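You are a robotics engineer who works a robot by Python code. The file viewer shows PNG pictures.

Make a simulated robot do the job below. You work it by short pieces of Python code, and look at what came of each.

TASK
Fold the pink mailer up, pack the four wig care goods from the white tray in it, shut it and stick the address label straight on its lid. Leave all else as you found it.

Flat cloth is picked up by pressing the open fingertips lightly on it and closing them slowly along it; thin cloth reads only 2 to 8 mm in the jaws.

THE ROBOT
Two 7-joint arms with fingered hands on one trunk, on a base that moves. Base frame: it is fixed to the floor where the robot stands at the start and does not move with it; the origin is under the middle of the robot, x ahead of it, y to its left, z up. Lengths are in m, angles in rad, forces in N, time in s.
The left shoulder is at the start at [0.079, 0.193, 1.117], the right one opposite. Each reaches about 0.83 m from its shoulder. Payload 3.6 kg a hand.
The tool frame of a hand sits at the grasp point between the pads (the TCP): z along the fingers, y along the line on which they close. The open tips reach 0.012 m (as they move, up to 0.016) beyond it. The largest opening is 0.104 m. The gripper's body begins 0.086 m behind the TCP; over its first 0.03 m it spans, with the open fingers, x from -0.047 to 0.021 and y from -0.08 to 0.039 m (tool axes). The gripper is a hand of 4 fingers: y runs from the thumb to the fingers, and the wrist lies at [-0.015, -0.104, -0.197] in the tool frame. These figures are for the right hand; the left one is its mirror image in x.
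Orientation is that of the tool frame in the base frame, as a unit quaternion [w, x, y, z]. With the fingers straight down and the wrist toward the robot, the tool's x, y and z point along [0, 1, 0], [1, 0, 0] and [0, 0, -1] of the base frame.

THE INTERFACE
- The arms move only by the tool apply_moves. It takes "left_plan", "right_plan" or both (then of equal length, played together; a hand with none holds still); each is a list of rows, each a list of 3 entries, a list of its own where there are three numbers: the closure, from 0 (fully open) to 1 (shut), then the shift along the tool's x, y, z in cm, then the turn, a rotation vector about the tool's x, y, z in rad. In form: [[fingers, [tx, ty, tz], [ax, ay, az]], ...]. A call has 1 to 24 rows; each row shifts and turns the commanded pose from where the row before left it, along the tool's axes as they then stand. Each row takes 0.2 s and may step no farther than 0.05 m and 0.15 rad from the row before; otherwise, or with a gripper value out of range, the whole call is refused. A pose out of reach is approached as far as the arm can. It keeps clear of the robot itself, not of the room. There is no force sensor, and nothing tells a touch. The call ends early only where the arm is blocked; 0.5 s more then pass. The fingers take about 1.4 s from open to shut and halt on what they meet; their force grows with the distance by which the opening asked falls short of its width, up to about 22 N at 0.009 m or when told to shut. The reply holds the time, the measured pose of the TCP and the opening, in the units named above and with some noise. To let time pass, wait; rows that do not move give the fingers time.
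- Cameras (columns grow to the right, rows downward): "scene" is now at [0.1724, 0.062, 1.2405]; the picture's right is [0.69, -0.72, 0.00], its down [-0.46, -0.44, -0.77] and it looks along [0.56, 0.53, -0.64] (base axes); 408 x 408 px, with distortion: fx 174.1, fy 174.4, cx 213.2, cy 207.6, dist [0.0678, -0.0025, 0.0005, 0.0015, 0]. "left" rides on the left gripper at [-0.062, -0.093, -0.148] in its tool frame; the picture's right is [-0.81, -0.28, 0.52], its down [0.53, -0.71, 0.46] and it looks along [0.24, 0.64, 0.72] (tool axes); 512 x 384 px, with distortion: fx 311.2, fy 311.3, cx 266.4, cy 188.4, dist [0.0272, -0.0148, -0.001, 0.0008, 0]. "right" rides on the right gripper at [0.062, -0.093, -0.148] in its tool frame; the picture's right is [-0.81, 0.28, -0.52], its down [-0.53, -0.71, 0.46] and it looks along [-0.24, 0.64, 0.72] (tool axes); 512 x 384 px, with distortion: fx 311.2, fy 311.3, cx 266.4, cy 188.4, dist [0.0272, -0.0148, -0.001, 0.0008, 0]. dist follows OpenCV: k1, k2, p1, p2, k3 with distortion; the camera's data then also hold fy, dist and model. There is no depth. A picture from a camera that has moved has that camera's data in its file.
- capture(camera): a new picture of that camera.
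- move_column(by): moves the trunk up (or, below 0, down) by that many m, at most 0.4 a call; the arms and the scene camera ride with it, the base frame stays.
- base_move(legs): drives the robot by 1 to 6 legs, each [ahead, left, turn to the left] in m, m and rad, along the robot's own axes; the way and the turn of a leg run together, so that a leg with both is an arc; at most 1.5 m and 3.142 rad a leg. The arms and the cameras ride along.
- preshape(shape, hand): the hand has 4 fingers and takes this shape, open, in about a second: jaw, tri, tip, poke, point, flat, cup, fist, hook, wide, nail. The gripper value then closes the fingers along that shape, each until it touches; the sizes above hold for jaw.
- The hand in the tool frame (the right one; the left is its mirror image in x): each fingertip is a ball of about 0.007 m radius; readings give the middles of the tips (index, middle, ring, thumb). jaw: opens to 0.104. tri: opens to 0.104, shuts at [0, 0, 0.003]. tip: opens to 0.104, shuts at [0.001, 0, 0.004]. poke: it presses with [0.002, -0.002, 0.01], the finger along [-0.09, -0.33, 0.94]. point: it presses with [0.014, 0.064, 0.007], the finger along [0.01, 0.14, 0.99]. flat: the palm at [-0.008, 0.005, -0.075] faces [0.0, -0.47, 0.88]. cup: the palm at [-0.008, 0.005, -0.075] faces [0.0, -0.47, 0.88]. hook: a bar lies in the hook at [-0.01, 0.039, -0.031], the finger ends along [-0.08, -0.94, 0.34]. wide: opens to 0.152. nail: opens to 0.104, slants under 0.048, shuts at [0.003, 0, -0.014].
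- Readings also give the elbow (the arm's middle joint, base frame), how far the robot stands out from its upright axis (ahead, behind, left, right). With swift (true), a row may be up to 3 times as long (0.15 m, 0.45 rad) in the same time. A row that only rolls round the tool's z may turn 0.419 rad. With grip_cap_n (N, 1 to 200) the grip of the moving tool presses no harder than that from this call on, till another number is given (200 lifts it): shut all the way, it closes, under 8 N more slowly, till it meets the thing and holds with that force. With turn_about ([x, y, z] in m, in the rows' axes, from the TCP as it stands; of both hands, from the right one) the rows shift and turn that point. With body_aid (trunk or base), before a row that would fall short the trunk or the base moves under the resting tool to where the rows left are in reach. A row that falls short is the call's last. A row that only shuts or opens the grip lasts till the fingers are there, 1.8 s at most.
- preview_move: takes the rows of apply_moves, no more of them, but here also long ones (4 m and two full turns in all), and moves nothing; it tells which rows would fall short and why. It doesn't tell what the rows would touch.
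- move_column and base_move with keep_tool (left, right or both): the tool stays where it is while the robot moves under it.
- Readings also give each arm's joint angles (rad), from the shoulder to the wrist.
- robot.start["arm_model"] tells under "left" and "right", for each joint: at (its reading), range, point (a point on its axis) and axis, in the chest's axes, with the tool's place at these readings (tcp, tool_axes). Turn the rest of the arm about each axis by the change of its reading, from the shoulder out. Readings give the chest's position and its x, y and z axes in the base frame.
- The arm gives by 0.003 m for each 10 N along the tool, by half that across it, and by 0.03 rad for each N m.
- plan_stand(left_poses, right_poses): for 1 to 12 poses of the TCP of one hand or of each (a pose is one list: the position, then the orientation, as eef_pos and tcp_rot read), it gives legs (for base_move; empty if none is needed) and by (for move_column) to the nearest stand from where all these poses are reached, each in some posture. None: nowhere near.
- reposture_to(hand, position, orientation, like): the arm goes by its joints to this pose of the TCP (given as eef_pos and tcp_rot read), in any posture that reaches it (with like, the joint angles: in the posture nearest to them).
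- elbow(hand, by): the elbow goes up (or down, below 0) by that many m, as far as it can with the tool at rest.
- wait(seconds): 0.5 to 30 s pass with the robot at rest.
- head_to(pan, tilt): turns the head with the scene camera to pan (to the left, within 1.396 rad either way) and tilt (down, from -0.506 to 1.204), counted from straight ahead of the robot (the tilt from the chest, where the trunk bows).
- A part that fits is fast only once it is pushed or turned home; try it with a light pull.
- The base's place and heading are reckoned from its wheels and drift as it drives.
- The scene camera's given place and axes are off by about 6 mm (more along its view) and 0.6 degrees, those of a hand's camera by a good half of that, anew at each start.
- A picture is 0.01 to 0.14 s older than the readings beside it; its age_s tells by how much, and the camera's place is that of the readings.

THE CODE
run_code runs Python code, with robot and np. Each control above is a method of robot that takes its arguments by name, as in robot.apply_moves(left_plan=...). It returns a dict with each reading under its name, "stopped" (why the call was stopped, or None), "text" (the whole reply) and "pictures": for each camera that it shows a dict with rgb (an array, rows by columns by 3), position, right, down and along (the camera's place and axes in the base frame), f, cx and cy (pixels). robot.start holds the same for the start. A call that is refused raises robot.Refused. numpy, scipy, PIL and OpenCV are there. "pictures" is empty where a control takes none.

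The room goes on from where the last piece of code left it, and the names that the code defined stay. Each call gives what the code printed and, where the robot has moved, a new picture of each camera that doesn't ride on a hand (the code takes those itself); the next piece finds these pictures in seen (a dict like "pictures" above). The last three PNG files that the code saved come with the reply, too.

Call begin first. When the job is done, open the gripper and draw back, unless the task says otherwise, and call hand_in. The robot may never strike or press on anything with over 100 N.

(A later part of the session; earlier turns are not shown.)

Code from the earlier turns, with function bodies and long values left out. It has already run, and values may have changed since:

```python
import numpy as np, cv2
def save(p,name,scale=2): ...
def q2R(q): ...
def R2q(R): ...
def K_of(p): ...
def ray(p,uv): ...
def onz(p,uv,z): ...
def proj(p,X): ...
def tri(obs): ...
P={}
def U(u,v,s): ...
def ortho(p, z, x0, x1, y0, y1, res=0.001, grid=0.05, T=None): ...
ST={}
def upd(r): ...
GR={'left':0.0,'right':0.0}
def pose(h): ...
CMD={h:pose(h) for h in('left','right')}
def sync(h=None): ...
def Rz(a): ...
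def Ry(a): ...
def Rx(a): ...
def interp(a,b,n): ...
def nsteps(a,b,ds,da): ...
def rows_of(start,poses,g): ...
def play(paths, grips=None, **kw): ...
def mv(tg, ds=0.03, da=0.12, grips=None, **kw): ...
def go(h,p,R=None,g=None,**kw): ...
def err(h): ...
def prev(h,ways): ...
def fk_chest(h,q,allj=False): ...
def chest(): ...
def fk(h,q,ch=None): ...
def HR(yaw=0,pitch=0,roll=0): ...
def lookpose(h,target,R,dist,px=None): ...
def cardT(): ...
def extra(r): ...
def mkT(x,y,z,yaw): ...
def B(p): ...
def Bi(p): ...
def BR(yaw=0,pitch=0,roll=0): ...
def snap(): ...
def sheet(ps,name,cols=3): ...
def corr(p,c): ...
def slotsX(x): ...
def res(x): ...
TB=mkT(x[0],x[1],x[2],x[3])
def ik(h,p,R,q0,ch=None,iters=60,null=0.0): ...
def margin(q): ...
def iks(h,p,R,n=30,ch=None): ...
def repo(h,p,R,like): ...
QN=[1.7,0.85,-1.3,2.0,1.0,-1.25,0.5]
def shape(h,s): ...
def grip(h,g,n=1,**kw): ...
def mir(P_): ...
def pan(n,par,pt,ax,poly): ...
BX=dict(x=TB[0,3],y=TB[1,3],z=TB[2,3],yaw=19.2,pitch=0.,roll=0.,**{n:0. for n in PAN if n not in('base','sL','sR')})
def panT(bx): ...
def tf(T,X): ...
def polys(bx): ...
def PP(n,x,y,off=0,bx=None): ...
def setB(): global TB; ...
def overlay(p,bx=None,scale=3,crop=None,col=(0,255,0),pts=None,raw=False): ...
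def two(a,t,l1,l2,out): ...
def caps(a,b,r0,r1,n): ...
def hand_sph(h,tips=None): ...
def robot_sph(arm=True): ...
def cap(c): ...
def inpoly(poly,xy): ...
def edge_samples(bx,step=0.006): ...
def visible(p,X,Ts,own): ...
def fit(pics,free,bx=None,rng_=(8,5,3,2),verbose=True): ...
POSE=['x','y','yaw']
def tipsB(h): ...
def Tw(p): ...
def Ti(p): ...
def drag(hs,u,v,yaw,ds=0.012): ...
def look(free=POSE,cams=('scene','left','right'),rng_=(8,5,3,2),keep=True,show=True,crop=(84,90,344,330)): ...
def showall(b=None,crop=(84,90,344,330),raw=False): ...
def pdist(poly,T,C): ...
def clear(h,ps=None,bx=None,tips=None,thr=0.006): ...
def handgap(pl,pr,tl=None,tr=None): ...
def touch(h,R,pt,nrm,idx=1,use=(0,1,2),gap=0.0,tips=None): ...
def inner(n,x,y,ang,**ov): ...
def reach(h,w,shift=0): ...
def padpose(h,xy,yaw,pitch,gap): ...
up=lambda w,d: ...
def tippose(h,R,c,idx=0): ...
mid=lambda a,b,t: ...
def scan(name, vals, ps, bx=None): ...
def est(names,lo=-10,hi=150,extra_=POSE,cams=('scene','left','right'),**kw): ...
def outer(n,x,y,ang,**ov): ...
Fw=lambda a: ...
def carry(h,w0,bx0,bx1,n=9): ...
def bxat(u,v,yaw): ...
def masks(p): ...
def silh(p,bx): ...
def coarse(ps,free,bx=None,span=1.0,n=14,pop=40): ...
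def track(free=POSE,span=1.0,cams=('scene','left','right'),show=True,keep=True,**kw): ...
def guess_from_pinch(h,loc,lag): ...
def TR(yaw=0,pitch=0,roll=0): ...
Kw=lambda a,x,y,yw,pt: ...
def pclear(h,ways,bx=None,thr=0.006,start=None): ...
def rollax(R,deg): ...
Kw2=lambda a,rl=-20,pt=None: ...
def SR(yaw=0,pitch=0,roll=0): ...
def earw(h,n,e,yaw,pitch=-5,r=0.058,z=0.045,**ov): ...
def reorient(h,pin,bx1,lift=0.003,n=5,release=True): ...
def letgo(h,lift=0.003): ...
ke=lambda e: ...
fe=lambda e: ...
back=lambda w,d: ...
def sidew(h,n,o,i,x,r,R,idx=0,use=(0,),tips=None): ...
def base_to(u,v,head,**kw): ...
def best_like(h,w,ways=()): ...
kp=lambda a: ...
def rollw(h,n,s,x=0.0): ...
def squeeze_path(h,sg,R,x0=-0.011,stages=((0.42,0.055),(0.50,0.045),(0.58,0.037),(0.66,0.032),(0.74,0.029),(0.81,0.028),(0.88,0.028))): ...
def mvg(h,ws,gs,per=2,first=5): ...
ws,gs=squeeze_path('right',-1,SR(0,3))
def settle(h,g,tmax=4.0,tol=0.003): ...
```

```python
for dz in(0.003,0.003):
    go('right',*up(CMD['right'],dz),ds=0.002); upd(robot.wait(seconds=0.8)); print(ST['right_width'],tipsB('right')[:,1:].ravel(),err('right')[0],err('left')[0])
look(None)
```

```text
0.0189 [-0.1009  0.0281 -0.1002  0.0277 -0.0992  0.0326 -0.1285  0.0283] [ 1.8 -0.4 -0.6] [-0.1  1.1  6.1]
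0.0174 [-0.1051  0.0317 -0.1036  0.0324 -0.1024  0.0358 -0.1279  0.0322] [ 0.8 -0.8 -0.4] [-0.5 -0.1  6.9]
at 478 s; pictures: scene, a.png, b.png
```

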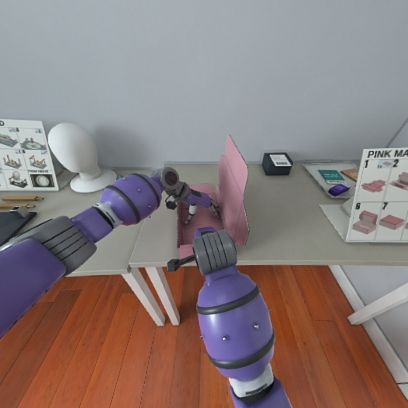

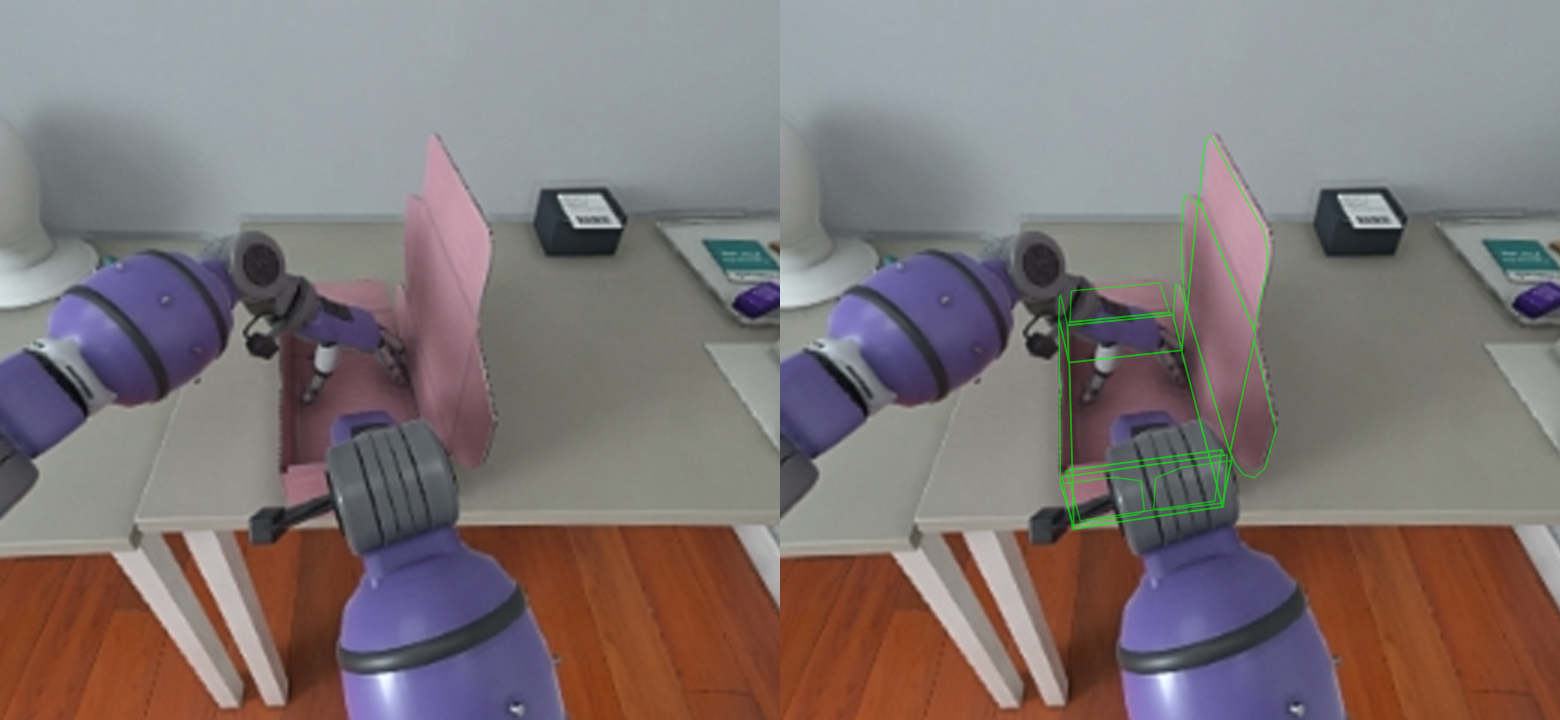

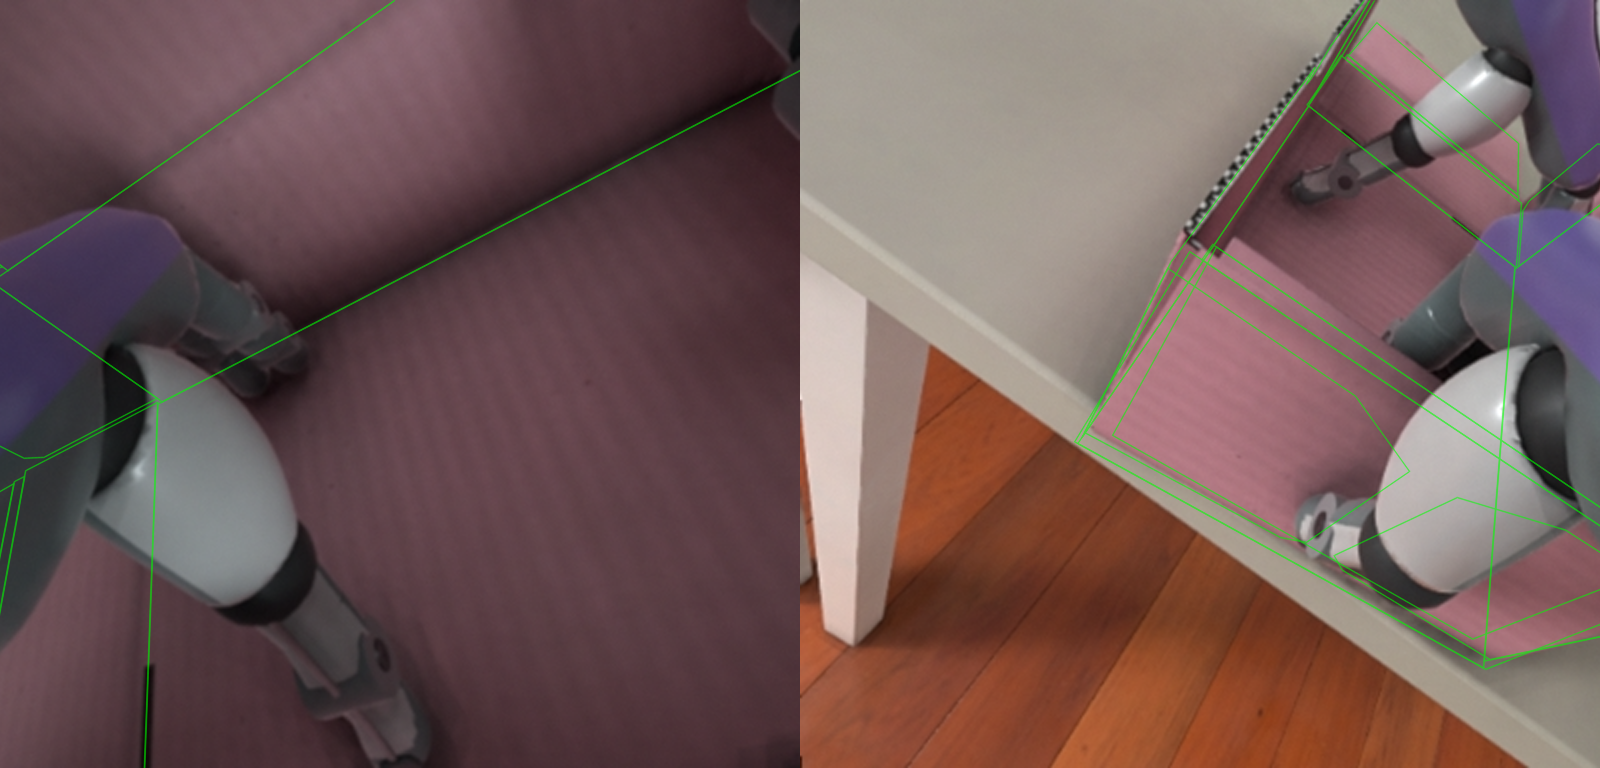

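```python
for dz in(-0.004,-0.004):
    go('right',*up(CMD['right'],dz),ds=0.002); upd(robot.wait(seconds=0.8)); print(ST['right_width'],tipsB('right')[:,1:].ravel(),err('right')[0],err('left')[0])
P['r']=cap('right'); save(P['r'],'c.png')
grip('right',0.55,n=3); upd(robot.wait(seconds=0.8)); print(ST['right_width'],tipsB('right')[:,1])
BX.update(iR=180,oR=90); look(POSE+['oR','F','K'],rng_=(4,3,2))
```

```text
0.011 [-0.1051  0.0267 -0.1049  0.0279 -0.1049  0.0318 -0.1234  0.028 ] [ 1.1  0.7 -0.3] [-0.2  1.7  5. ]
0.0109 [-0.1051  0.0263 -0.1048  0.0274 -0.1048  0.0313 -0.1231  0.0278] [1.1 0.7 3.2] [2.2 1.3 5.1]
0.0442 [-0.0875 -0.0867 -0.0856 -0.1472]
{'x': 0.351, 'y': 0.517, 'yaw': -53.9, 'oR': 89.9, 'F': 88.4, 'K': 87.1} n 414 med 0.36
at 485 s; pictures: scene, c.png, a.png, b.png
```

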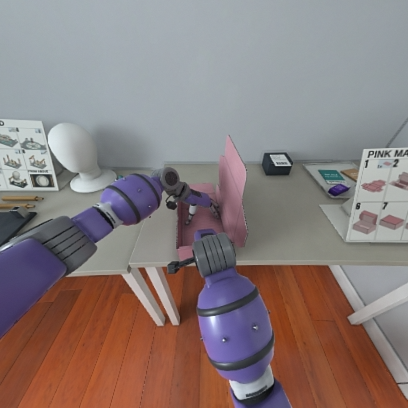

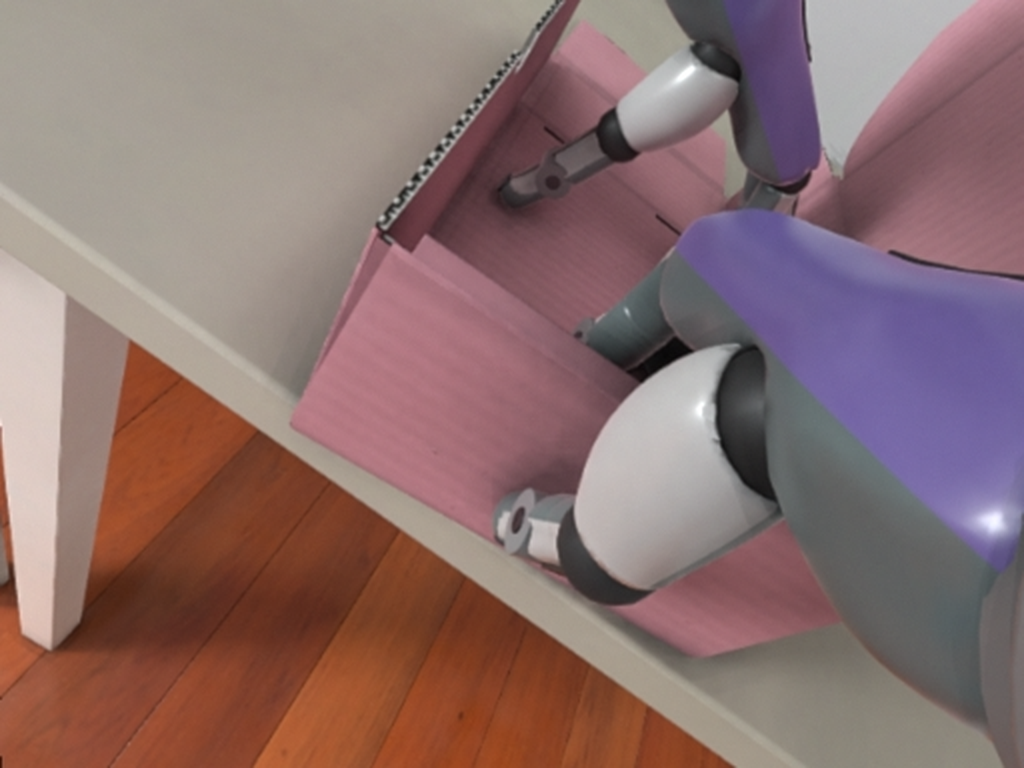

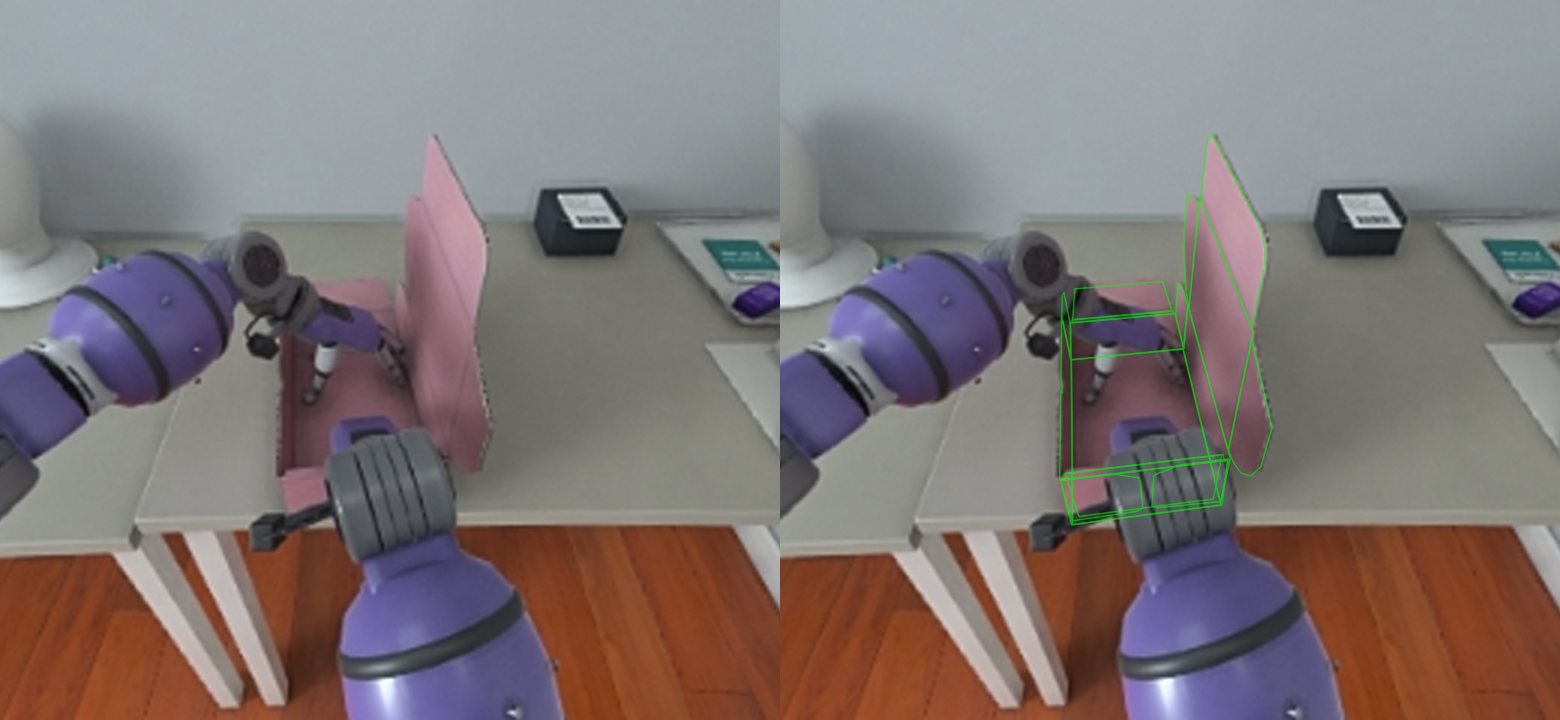

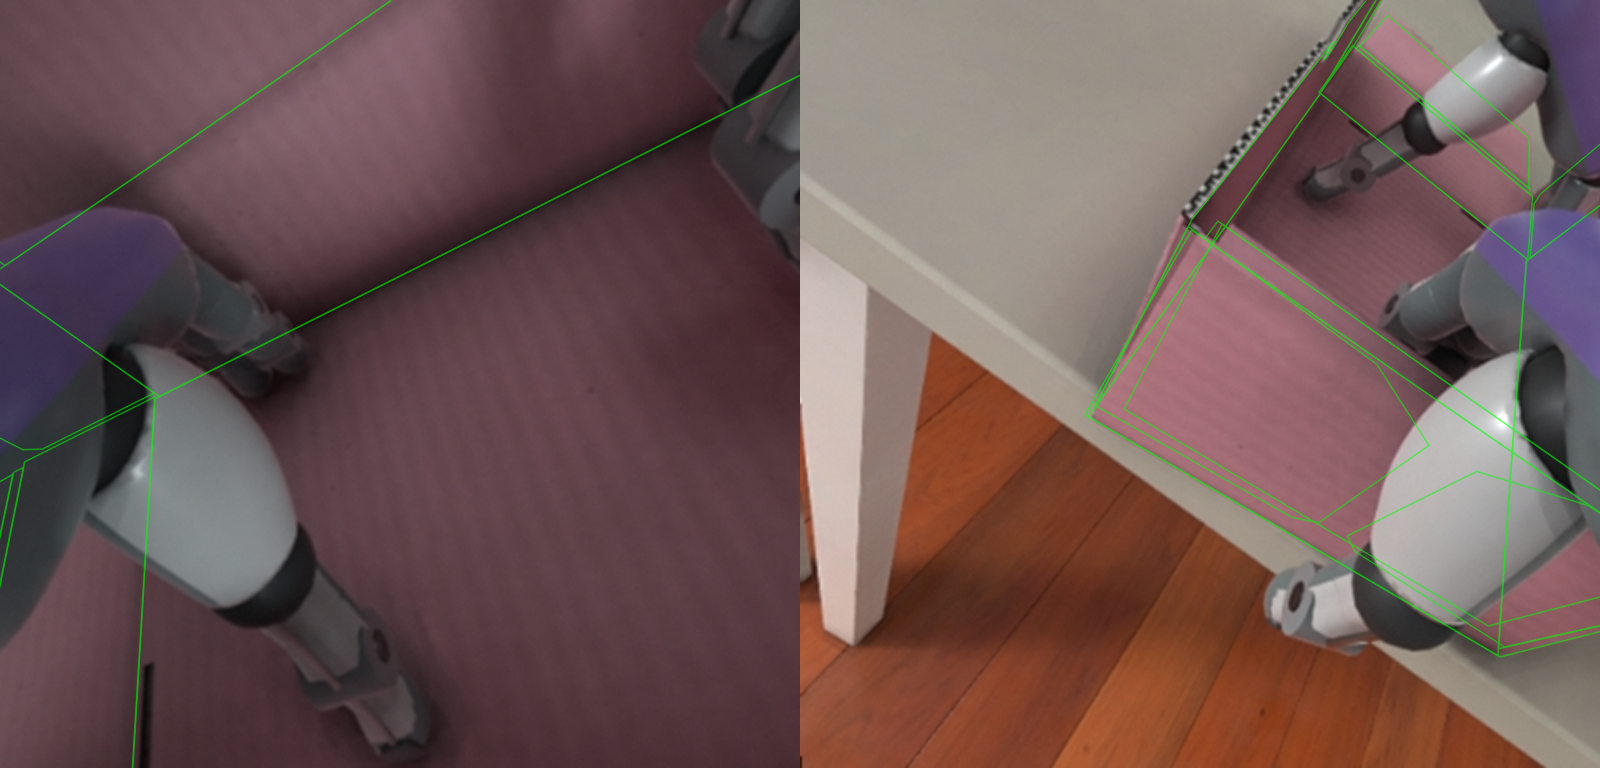

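```python
go('right',*up(CMD['right'],0.085),ds=0.015)
print(go('right',CMD['right'][0]+TB[:3,:3]@[0.0,-0.06,0.02],SR(0,12)))
go('left',*up(CMD['left'],0.02),ds=0.01)
w=(B([-0.03,0.05,0.13]),BR(-25,0)); print(reach('left',w),prev('left',[up(CMD['left'],0.1),w])[:100],pclear('left',[up(CMD['left'],0.1),w],thr=0.01))
mv({'left':[up(CMD['left'],0.1),w]})
look(POSE+['oR','F','K'],rng_=(4,3,2)); save(P['l'],'c.png')
```

```text
True
0.579 every row is in reach
left fingertips at the last pose, as now bent (base frame): [[0.379, 0.513, 0. {}
{'x': 0.352, 'y': 0.5195, 'yaw': -53.6, 'oR': 88.1, 'F': 89.4, 'K': 86.6} n 676 med 0.5
at 491 s; pictures: scene, a.png, b.png, c.png
```

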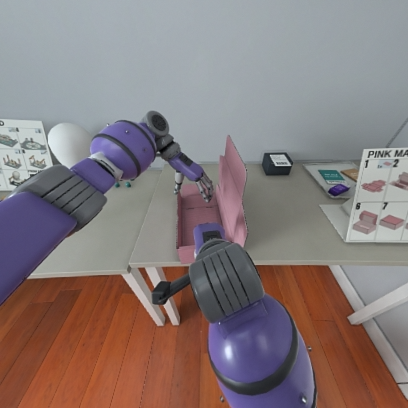

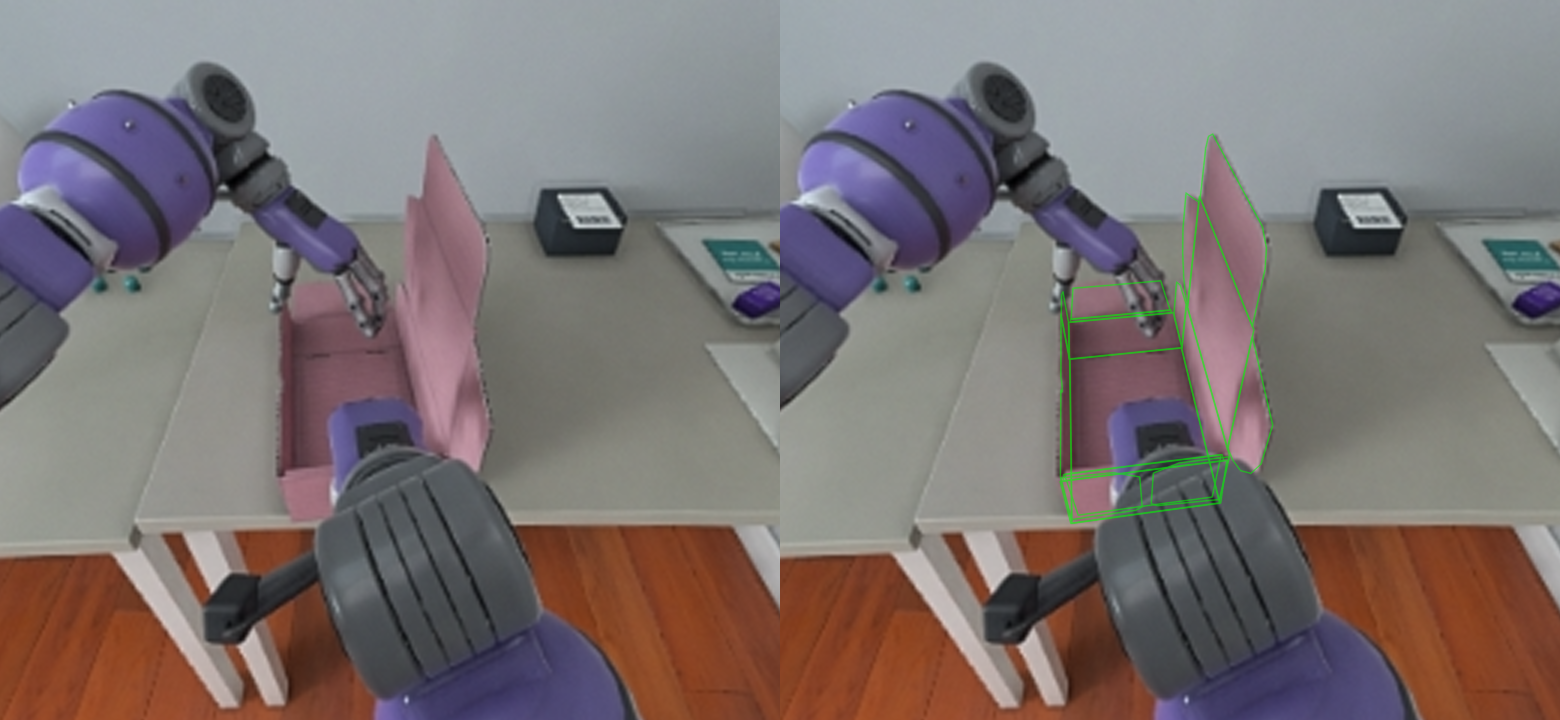

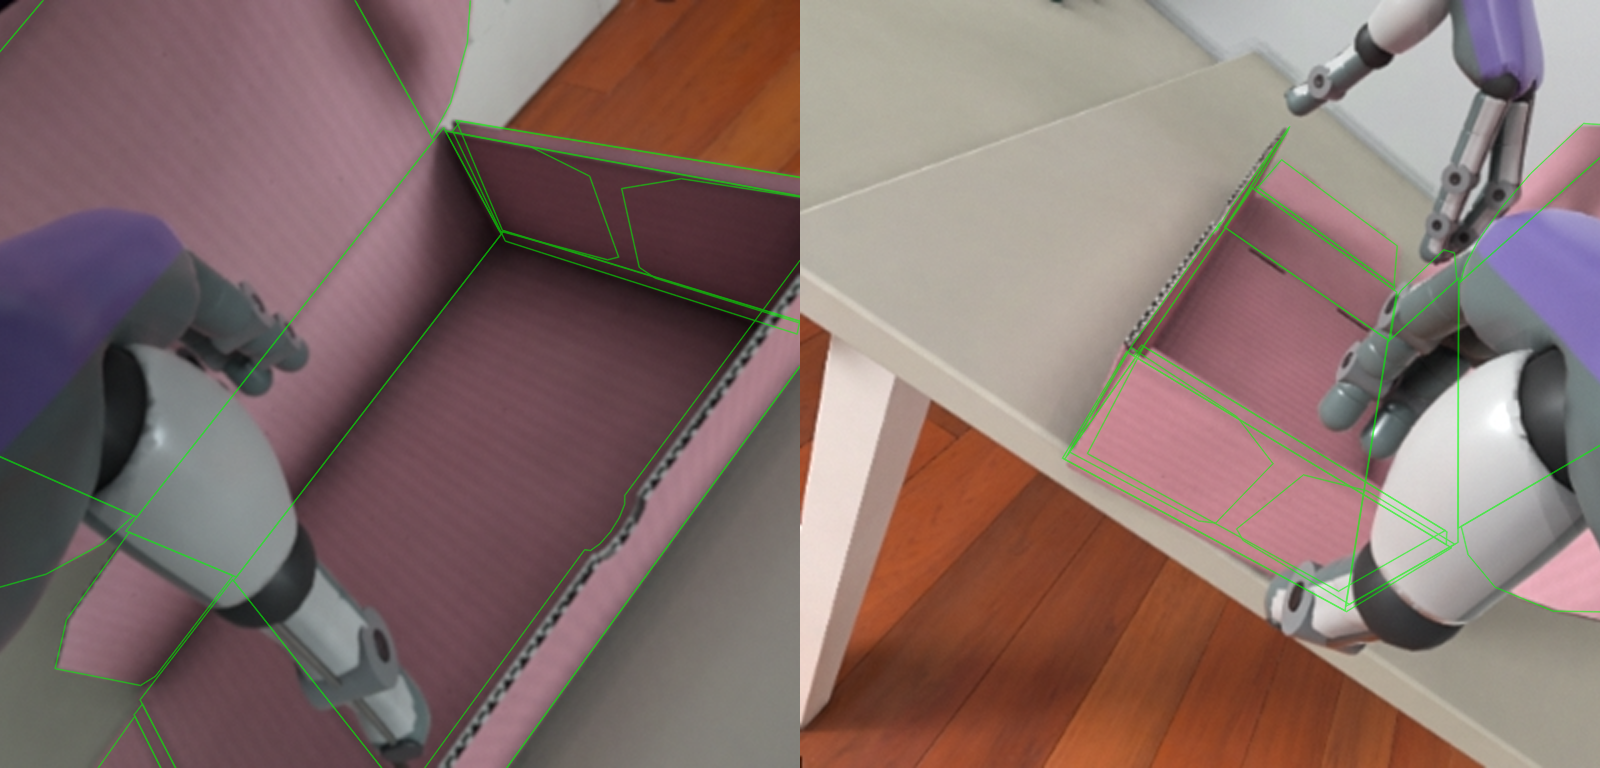

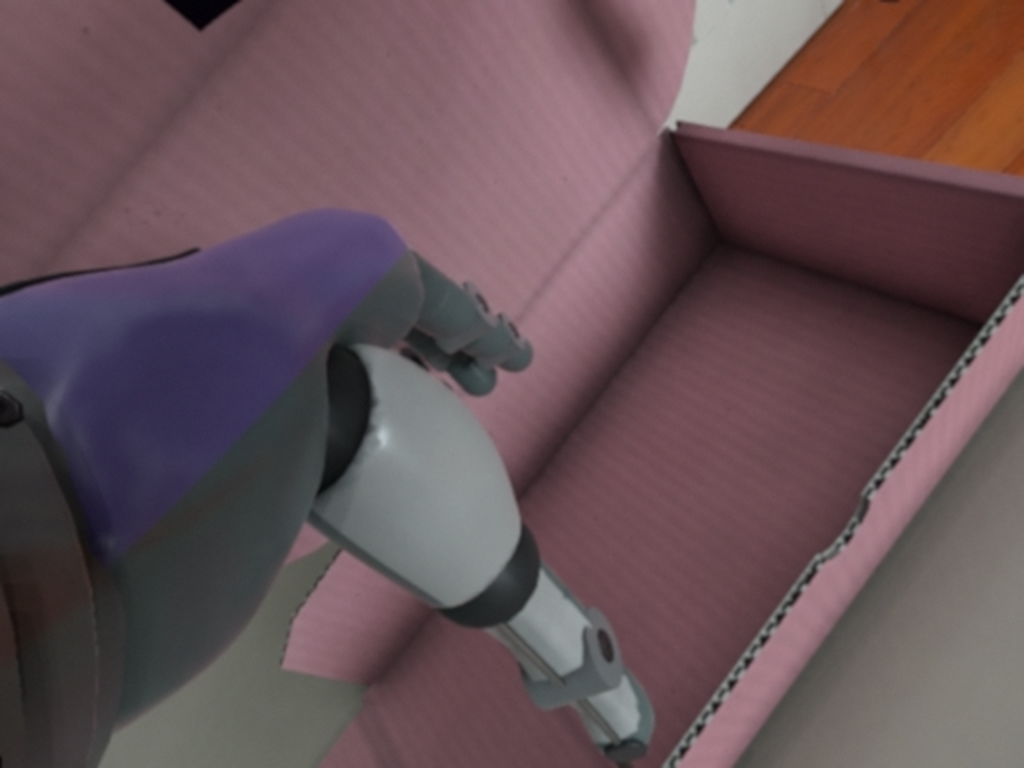

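```python
BX.update(oR=90,iR=180,feR=90,keR=90,F=88,K=87)
w=(Tw([0.25,0.05,0.15]),TR(15,10)); print(pclear('right',[w],thr=0.015)); print(prev('right',[w])[:200])
print(go('right',*w),ST['right_joint angles'])
q,e,pts=ik('right',Tw([0.27,-0.06,0.13]),TR(35,0),QN); print(np.round(q,2),e)
repo('right',Tw([0.27,-0.06,0.13]),TR(35,0),q)
grip('left',0.5)
pin=(PP('F',-0.079-0.052,-0.004,-0.0015),BR(0,0))
bx1=bxat(0.56,0.23,5); path=carry('left',up(pin,0.003),BX,bx1,6)
print(pclear('left',[up(pin,0.11),pin],thr=0.01),[reach('left',w) for w in [pin]+path]); print(prev('left',[up(pin,0.11),pin]+path)[:200])
```

```text
{'duR': ('f2', -2, 0)}
right hand would fall short: row 1 (row 1: joint 5, 7 at its end (1 is at the shoulder); short by 0.199 m and 0.105 rad; the last pose is in reach with the trunk moved by 0.1 m; with body_aid the robo
!! None ['right hand out of reach, approached as far as the arm can: row 3 (row 3: joint 5, 7 at its end (1 is at the shoulder); short by 0.029 m and 0.017 rad)']
  err right [ 0.005   0.1975 -0.0146]
False [0.52, -0.106, -0.688, 2.45, 2.861, 1.723, -3.004]
[ 1.46  1.65 -1.27  2.33  1.53 -0.71 -0.18] 2.4259011538768163e-07
right None [] [1.304, 1.656, -1.122, 2.33, 1.536, -0.691, -0.187] (array([0.1, 0.6, 0.6]), array([ 0.2, -0.1,  0.1]))
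{} [0.492, 0.446, 0.406, 0.377, 0.364, 0.37, 0.395]
every row is in reach
left fingertips at the last pose, as now bent (base frame): [[0.343, 0.438, 0.854], [0.334, 0.452, 0.854], [0.326, 0.466, 0.858], [0.284, 0.405, 0.855]]
at 498 s; pictures: scene
```

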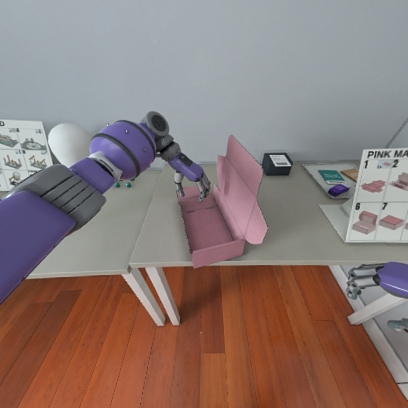

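```python
def safe(h,ways,bx=None,minc=4,ignore=(),**kw):
    c={k:v for k,v in pclear(h,ways,bx,thr=0.012).items() if k not in ignore and v[1]<minc}
    s=prev(h,ways)
    if c or not s.startswith('every'): raise RuntimeError('%s not safe: %s %s'%(h,c,s.split('\n')[0]))
    return mv({h:ways},**kw)
BX['yaw']+=8
track(POSE,0.8,show=False); look(POSE+['K','lid','duR'],rng_=(4,3,2)); print(Ti(B([0,0,0])),BX['yaw']-29)
```

```text
{'x': 0.3573, 'y': 0.4968, 'yaw': -45.6} n 818 med 0.61
{'x': 0.3549, 'y': 0.4999, 'yaw': -45.2, 'K': 84.3, 'lid': 1.1, 'duR': 0.2} n 862 med 0.75
[0.55277566 0.26520976 0.0027    ] -74.23057737303908
at 499 s; pictures: scene, a.png, b.png
```

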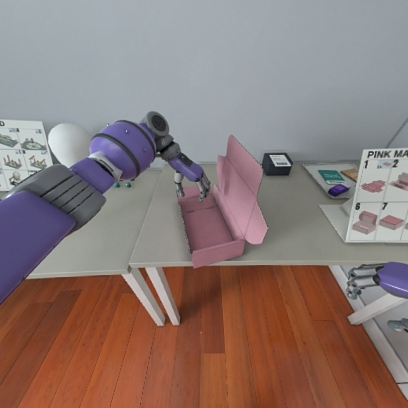

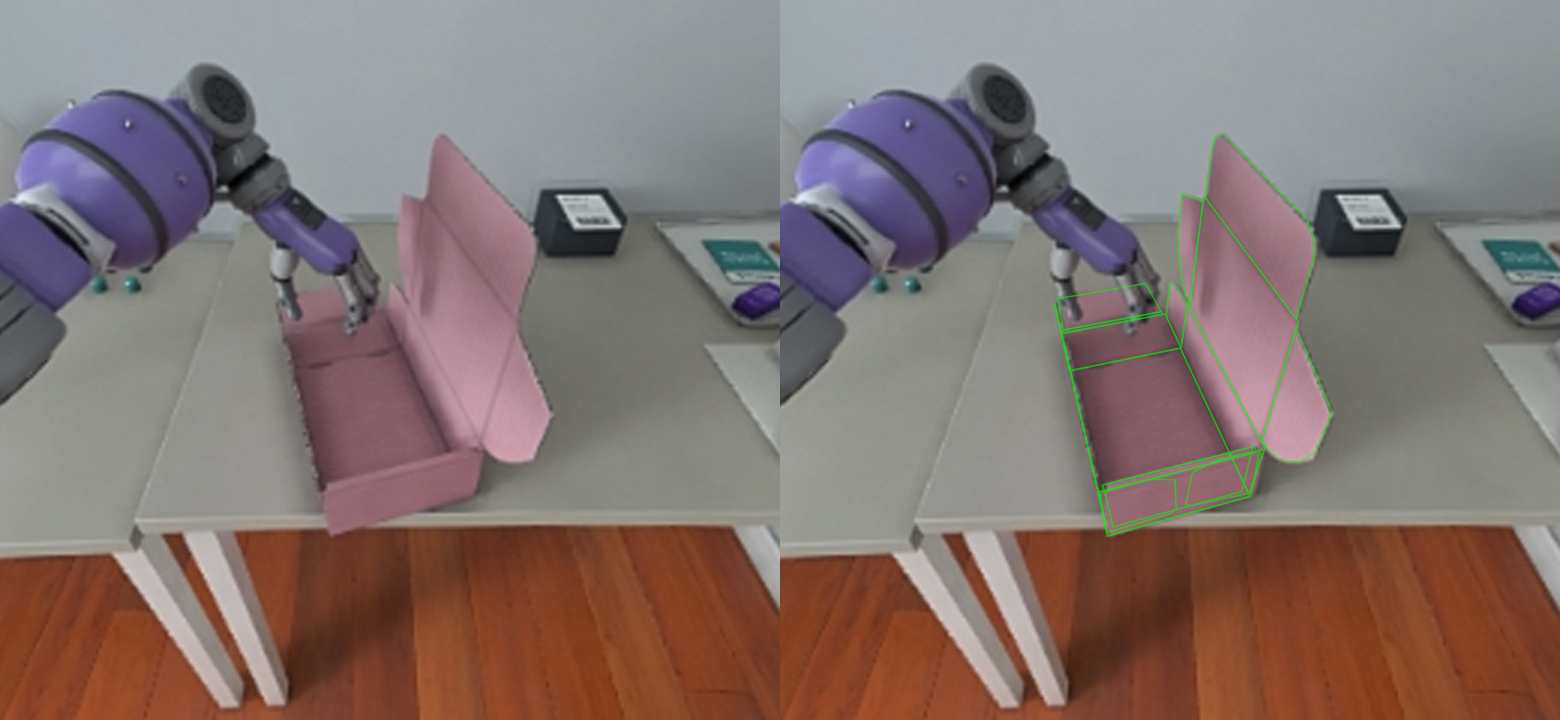

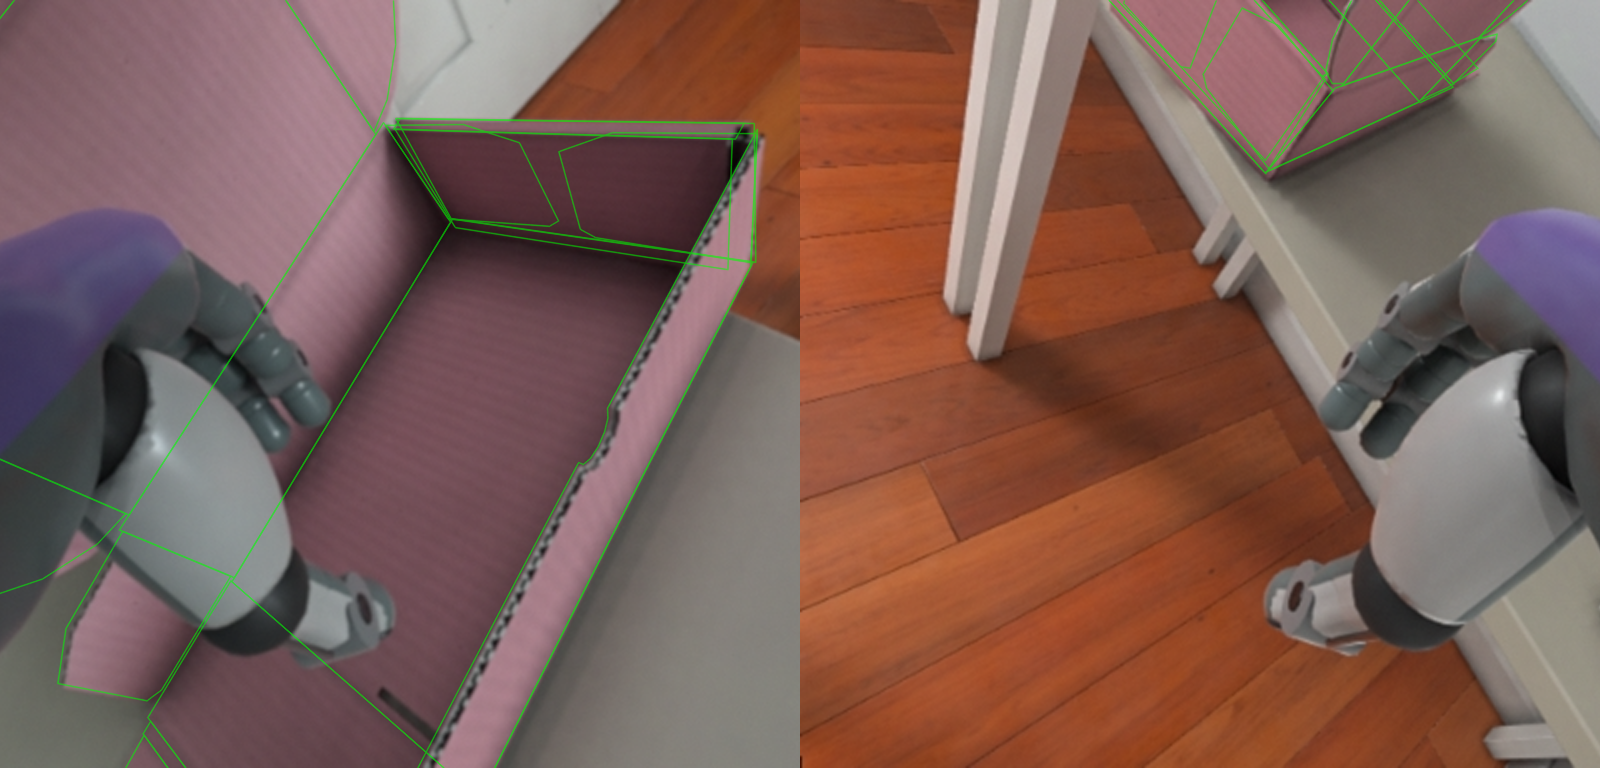

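```python
BX.update(K=85,lid=0,duR=0)
pin=(PP('F',-0.079-0.052,-0.004,-0.0015),BR(0,0))
bx1=bxat(0.57,0.23,20); path=carry('left',up(pin,0.003),BX,bx1,6)
c=pclear('left',[up(pin,0.11),pin],thr=0.006); s=prev('left',[up(pin,0.11),pin]+path); print(c,s[:150]); assert not c and s.startswith('every')
print(reorient('left',pin,bx1,n=8))
upd(robot.head_to(pan=0.15,tilt=0.75))
safe('left',[(Tw([0.36,0.42,0.17]),TR(-15,0))])
track(POSE,0.8,show=False); look(POSE+['K','lid'],rng_=(4,3,2)); print(Ti(B([0,0,0])),BX['yaw']-29,ST['left_joint angles'])
```

```text
{} every row is in reach
left fingertips at the last pose, as now bent (base frame): [[0.362, 0.435, 0.854], [0.35, 0.446, 0.854], [0.338, 0.457, 0.858],
True
Traceback (most recent call last):
  File "code91", line 8, in <module>
    safe('left',[(Tw([0.36,0.42,0.17]),TR(-15,0))])
    ~~~~^^^^^^^^^^^^^^^^^^^^^^^^^^^^^^^^^^^^^^^^^^^
  File "code90", line 5, in safe
    if c or not s.startswith('every'): raise RuntimeError('%s not safe: %s %s'%(h,c,s.split('\n')[0]))
                                       ^^^^^^^^^^^^^^^^^^^^^^^^^^^^^^^^^^^^^^^^^^^^^^^^^^^^^^^^^^^^^^^
RuntimeError: left not safe: {} left hand would fall short: row 1 (row 1: joint 4 at its end (1 is at the shoulder); short by 0.087 m and 0.209 rad; the last pose is in reach with the trunk moved by 0.1 m; with body_aid the robot looks for a place from which the rows are in reach)
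at 519 s; pictures: scene
```

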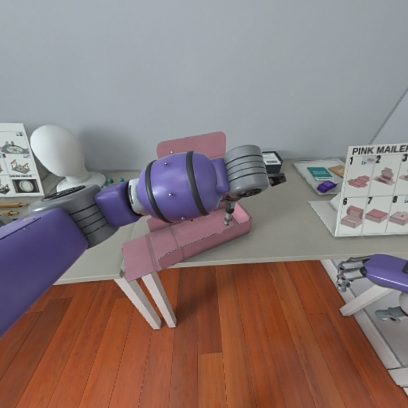

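```python
safe('left',[(Tw([0.45,0.40,0.17]),TR(-10,0)),(Tw([0.42,0.52,0.16]),TR(-45,0))])
safe('right',[(Tw([0.20,-0.12,0.13]),TR(35,0))])
track(POSE,0.8,show=False)
base_to(-0.04,0.23,40)
upd(robot.head_to(pan=-0.2,tilt=0.75))
track(POSE,0.4,show=False); look(POSE+['K','lid'],rng_=(4,3,2)); print(Ti(B([0,0,0])),BX['yaw']-29,ST['left_joint angles'],ST['right_joint angles'],Ti(CMD['left'][0]),Ti(CMD['right'][0]))
```

```text
{'x': 0.3789, 'y': 0.4769, 'yaw': 51.5} n 928 med 0.45
None [] [-0.03696269  0.22972255  0.        ] 40.56541189526228
{'x': 0.3741, 'y': 0.4814, 'yaw': 52.1} n 770 med 0.39
{'x': 0.3743, 'y': 0.4818, 'yaw': 52.3, 'K': 85.9, 'lid': 0.7} n 773 med 0.27
[0.56099952 0.23995083 0.0027    ] 23.28400241372566 [1.632, 1.78, -1.325, 2.204, 1.658, -0.764, -0.185] [1.403, 1.962, -1.335, 2.307, 1.972, -0.606, -0.756] [0.27122075 0.64337628 0.1601    ] [ 0.33401749 -0.03251115  0.1312    ]
at 528 s; pictures: scene, a.png, b.png
```

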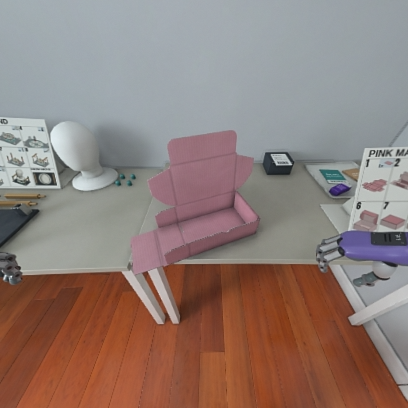

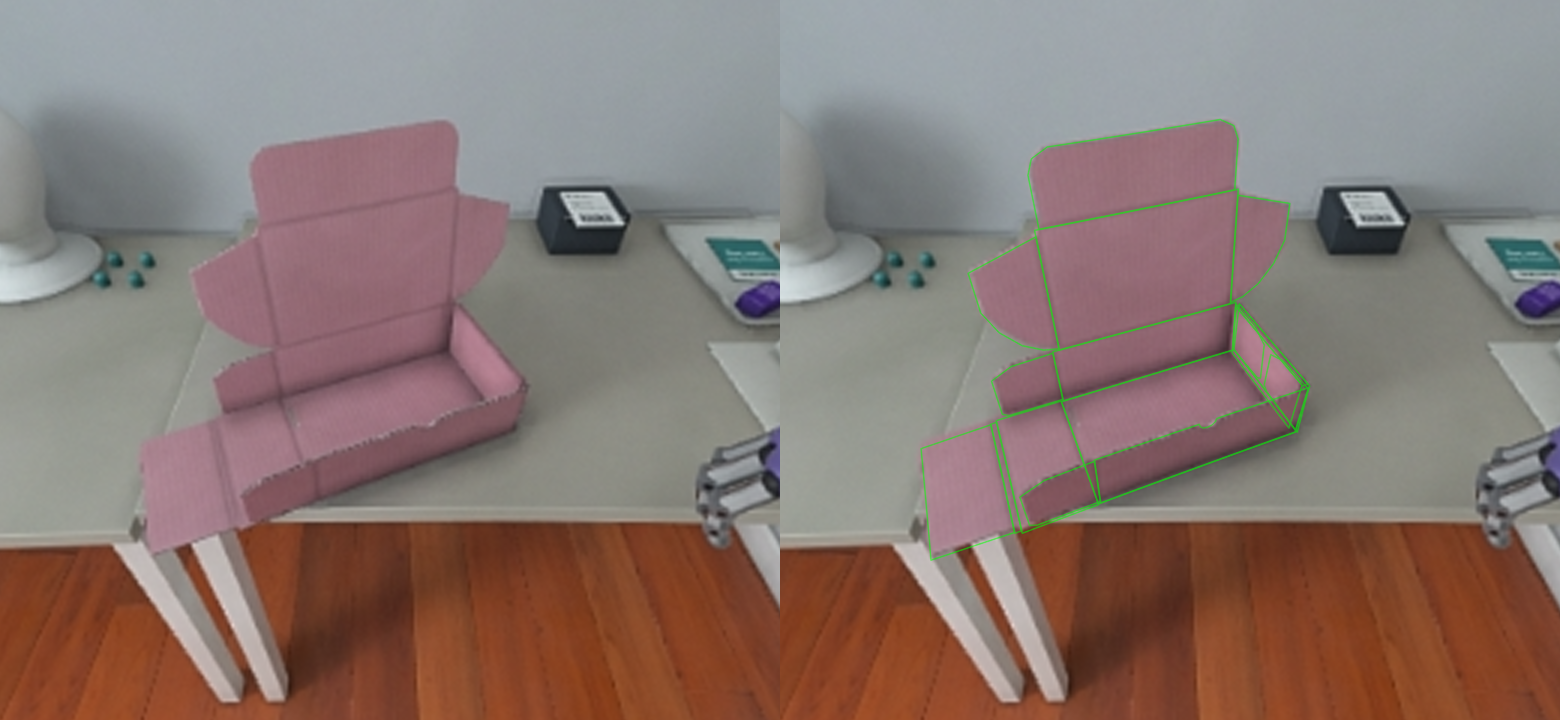

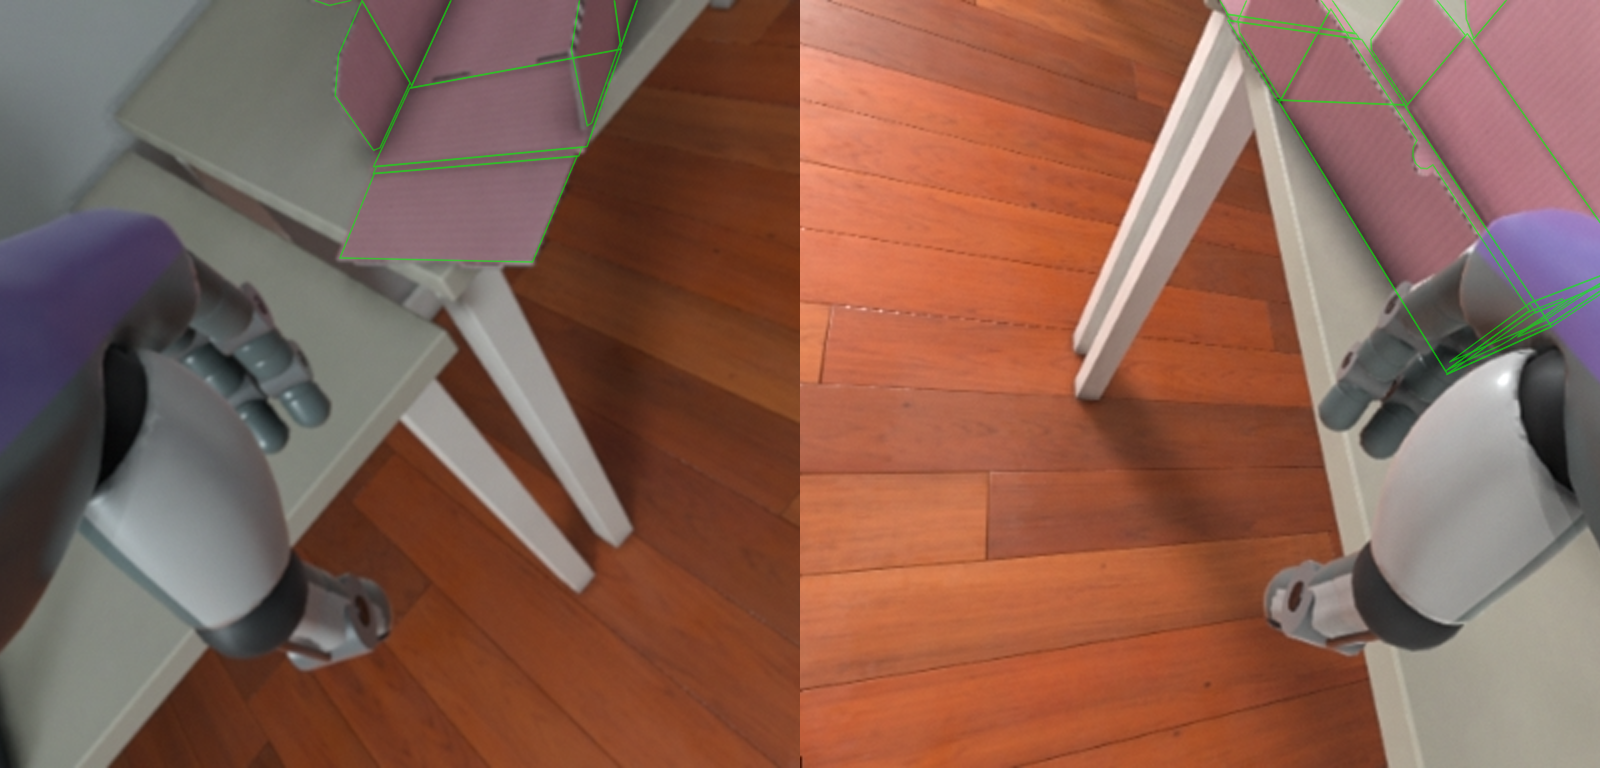

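```python
grip('right',0.5)
pin=(PP('F',-0.079-0.052,0.004,-0.0015),BR(0,0))
bx1=bxat(0.555,0.23,88); path=carry('right',up(pin,0.003),BX,bx1,6)
c=pclear('right',[up(pin,0.11),pin],thr=0.006); s=prev('right',[up(pin,0.11),pin]+path); print(c,s[:150],[reach('right',w) for w in path]); assert not c and s.startswith('every')
print(reorient('right',pin,bx1,n=8))
BX['yaw']-=8
track(POSE,0.9,show=False); look(POSE+['K','lid'],rng_=(4,3,2)); print(Ti(B([0,0,0])),BX['yaw']-29,ST['right_joint angles'])
```

```text
{} every row is in reach
right fingertips at the last pose, as now bent (base frame): [[0.388, 0.422, 0.852], [0.404, 0.43, 0.852], [0.417, 0.438, 0.856] [0.373, 0.39, 0.414, 0.443, 0.474, 0.507]
True
{'x': 0.3792, 'y': 0.4695, 'yaw': 113.6} n 763 med 0.7
{'x': 0.3791, 'y': 0.4693, 'yaw': 113.6, 'K': 85.3, 'lid': 1.6} n 769 med 0.7
[0.5591168  0.22667891 0.0027    ] 84.62082782322993 [1.696, 0.871, -1.154, 1.419, 1.827, -1.26, -0.895]
at 547 s; pictures: scene, a.png, b.png
```

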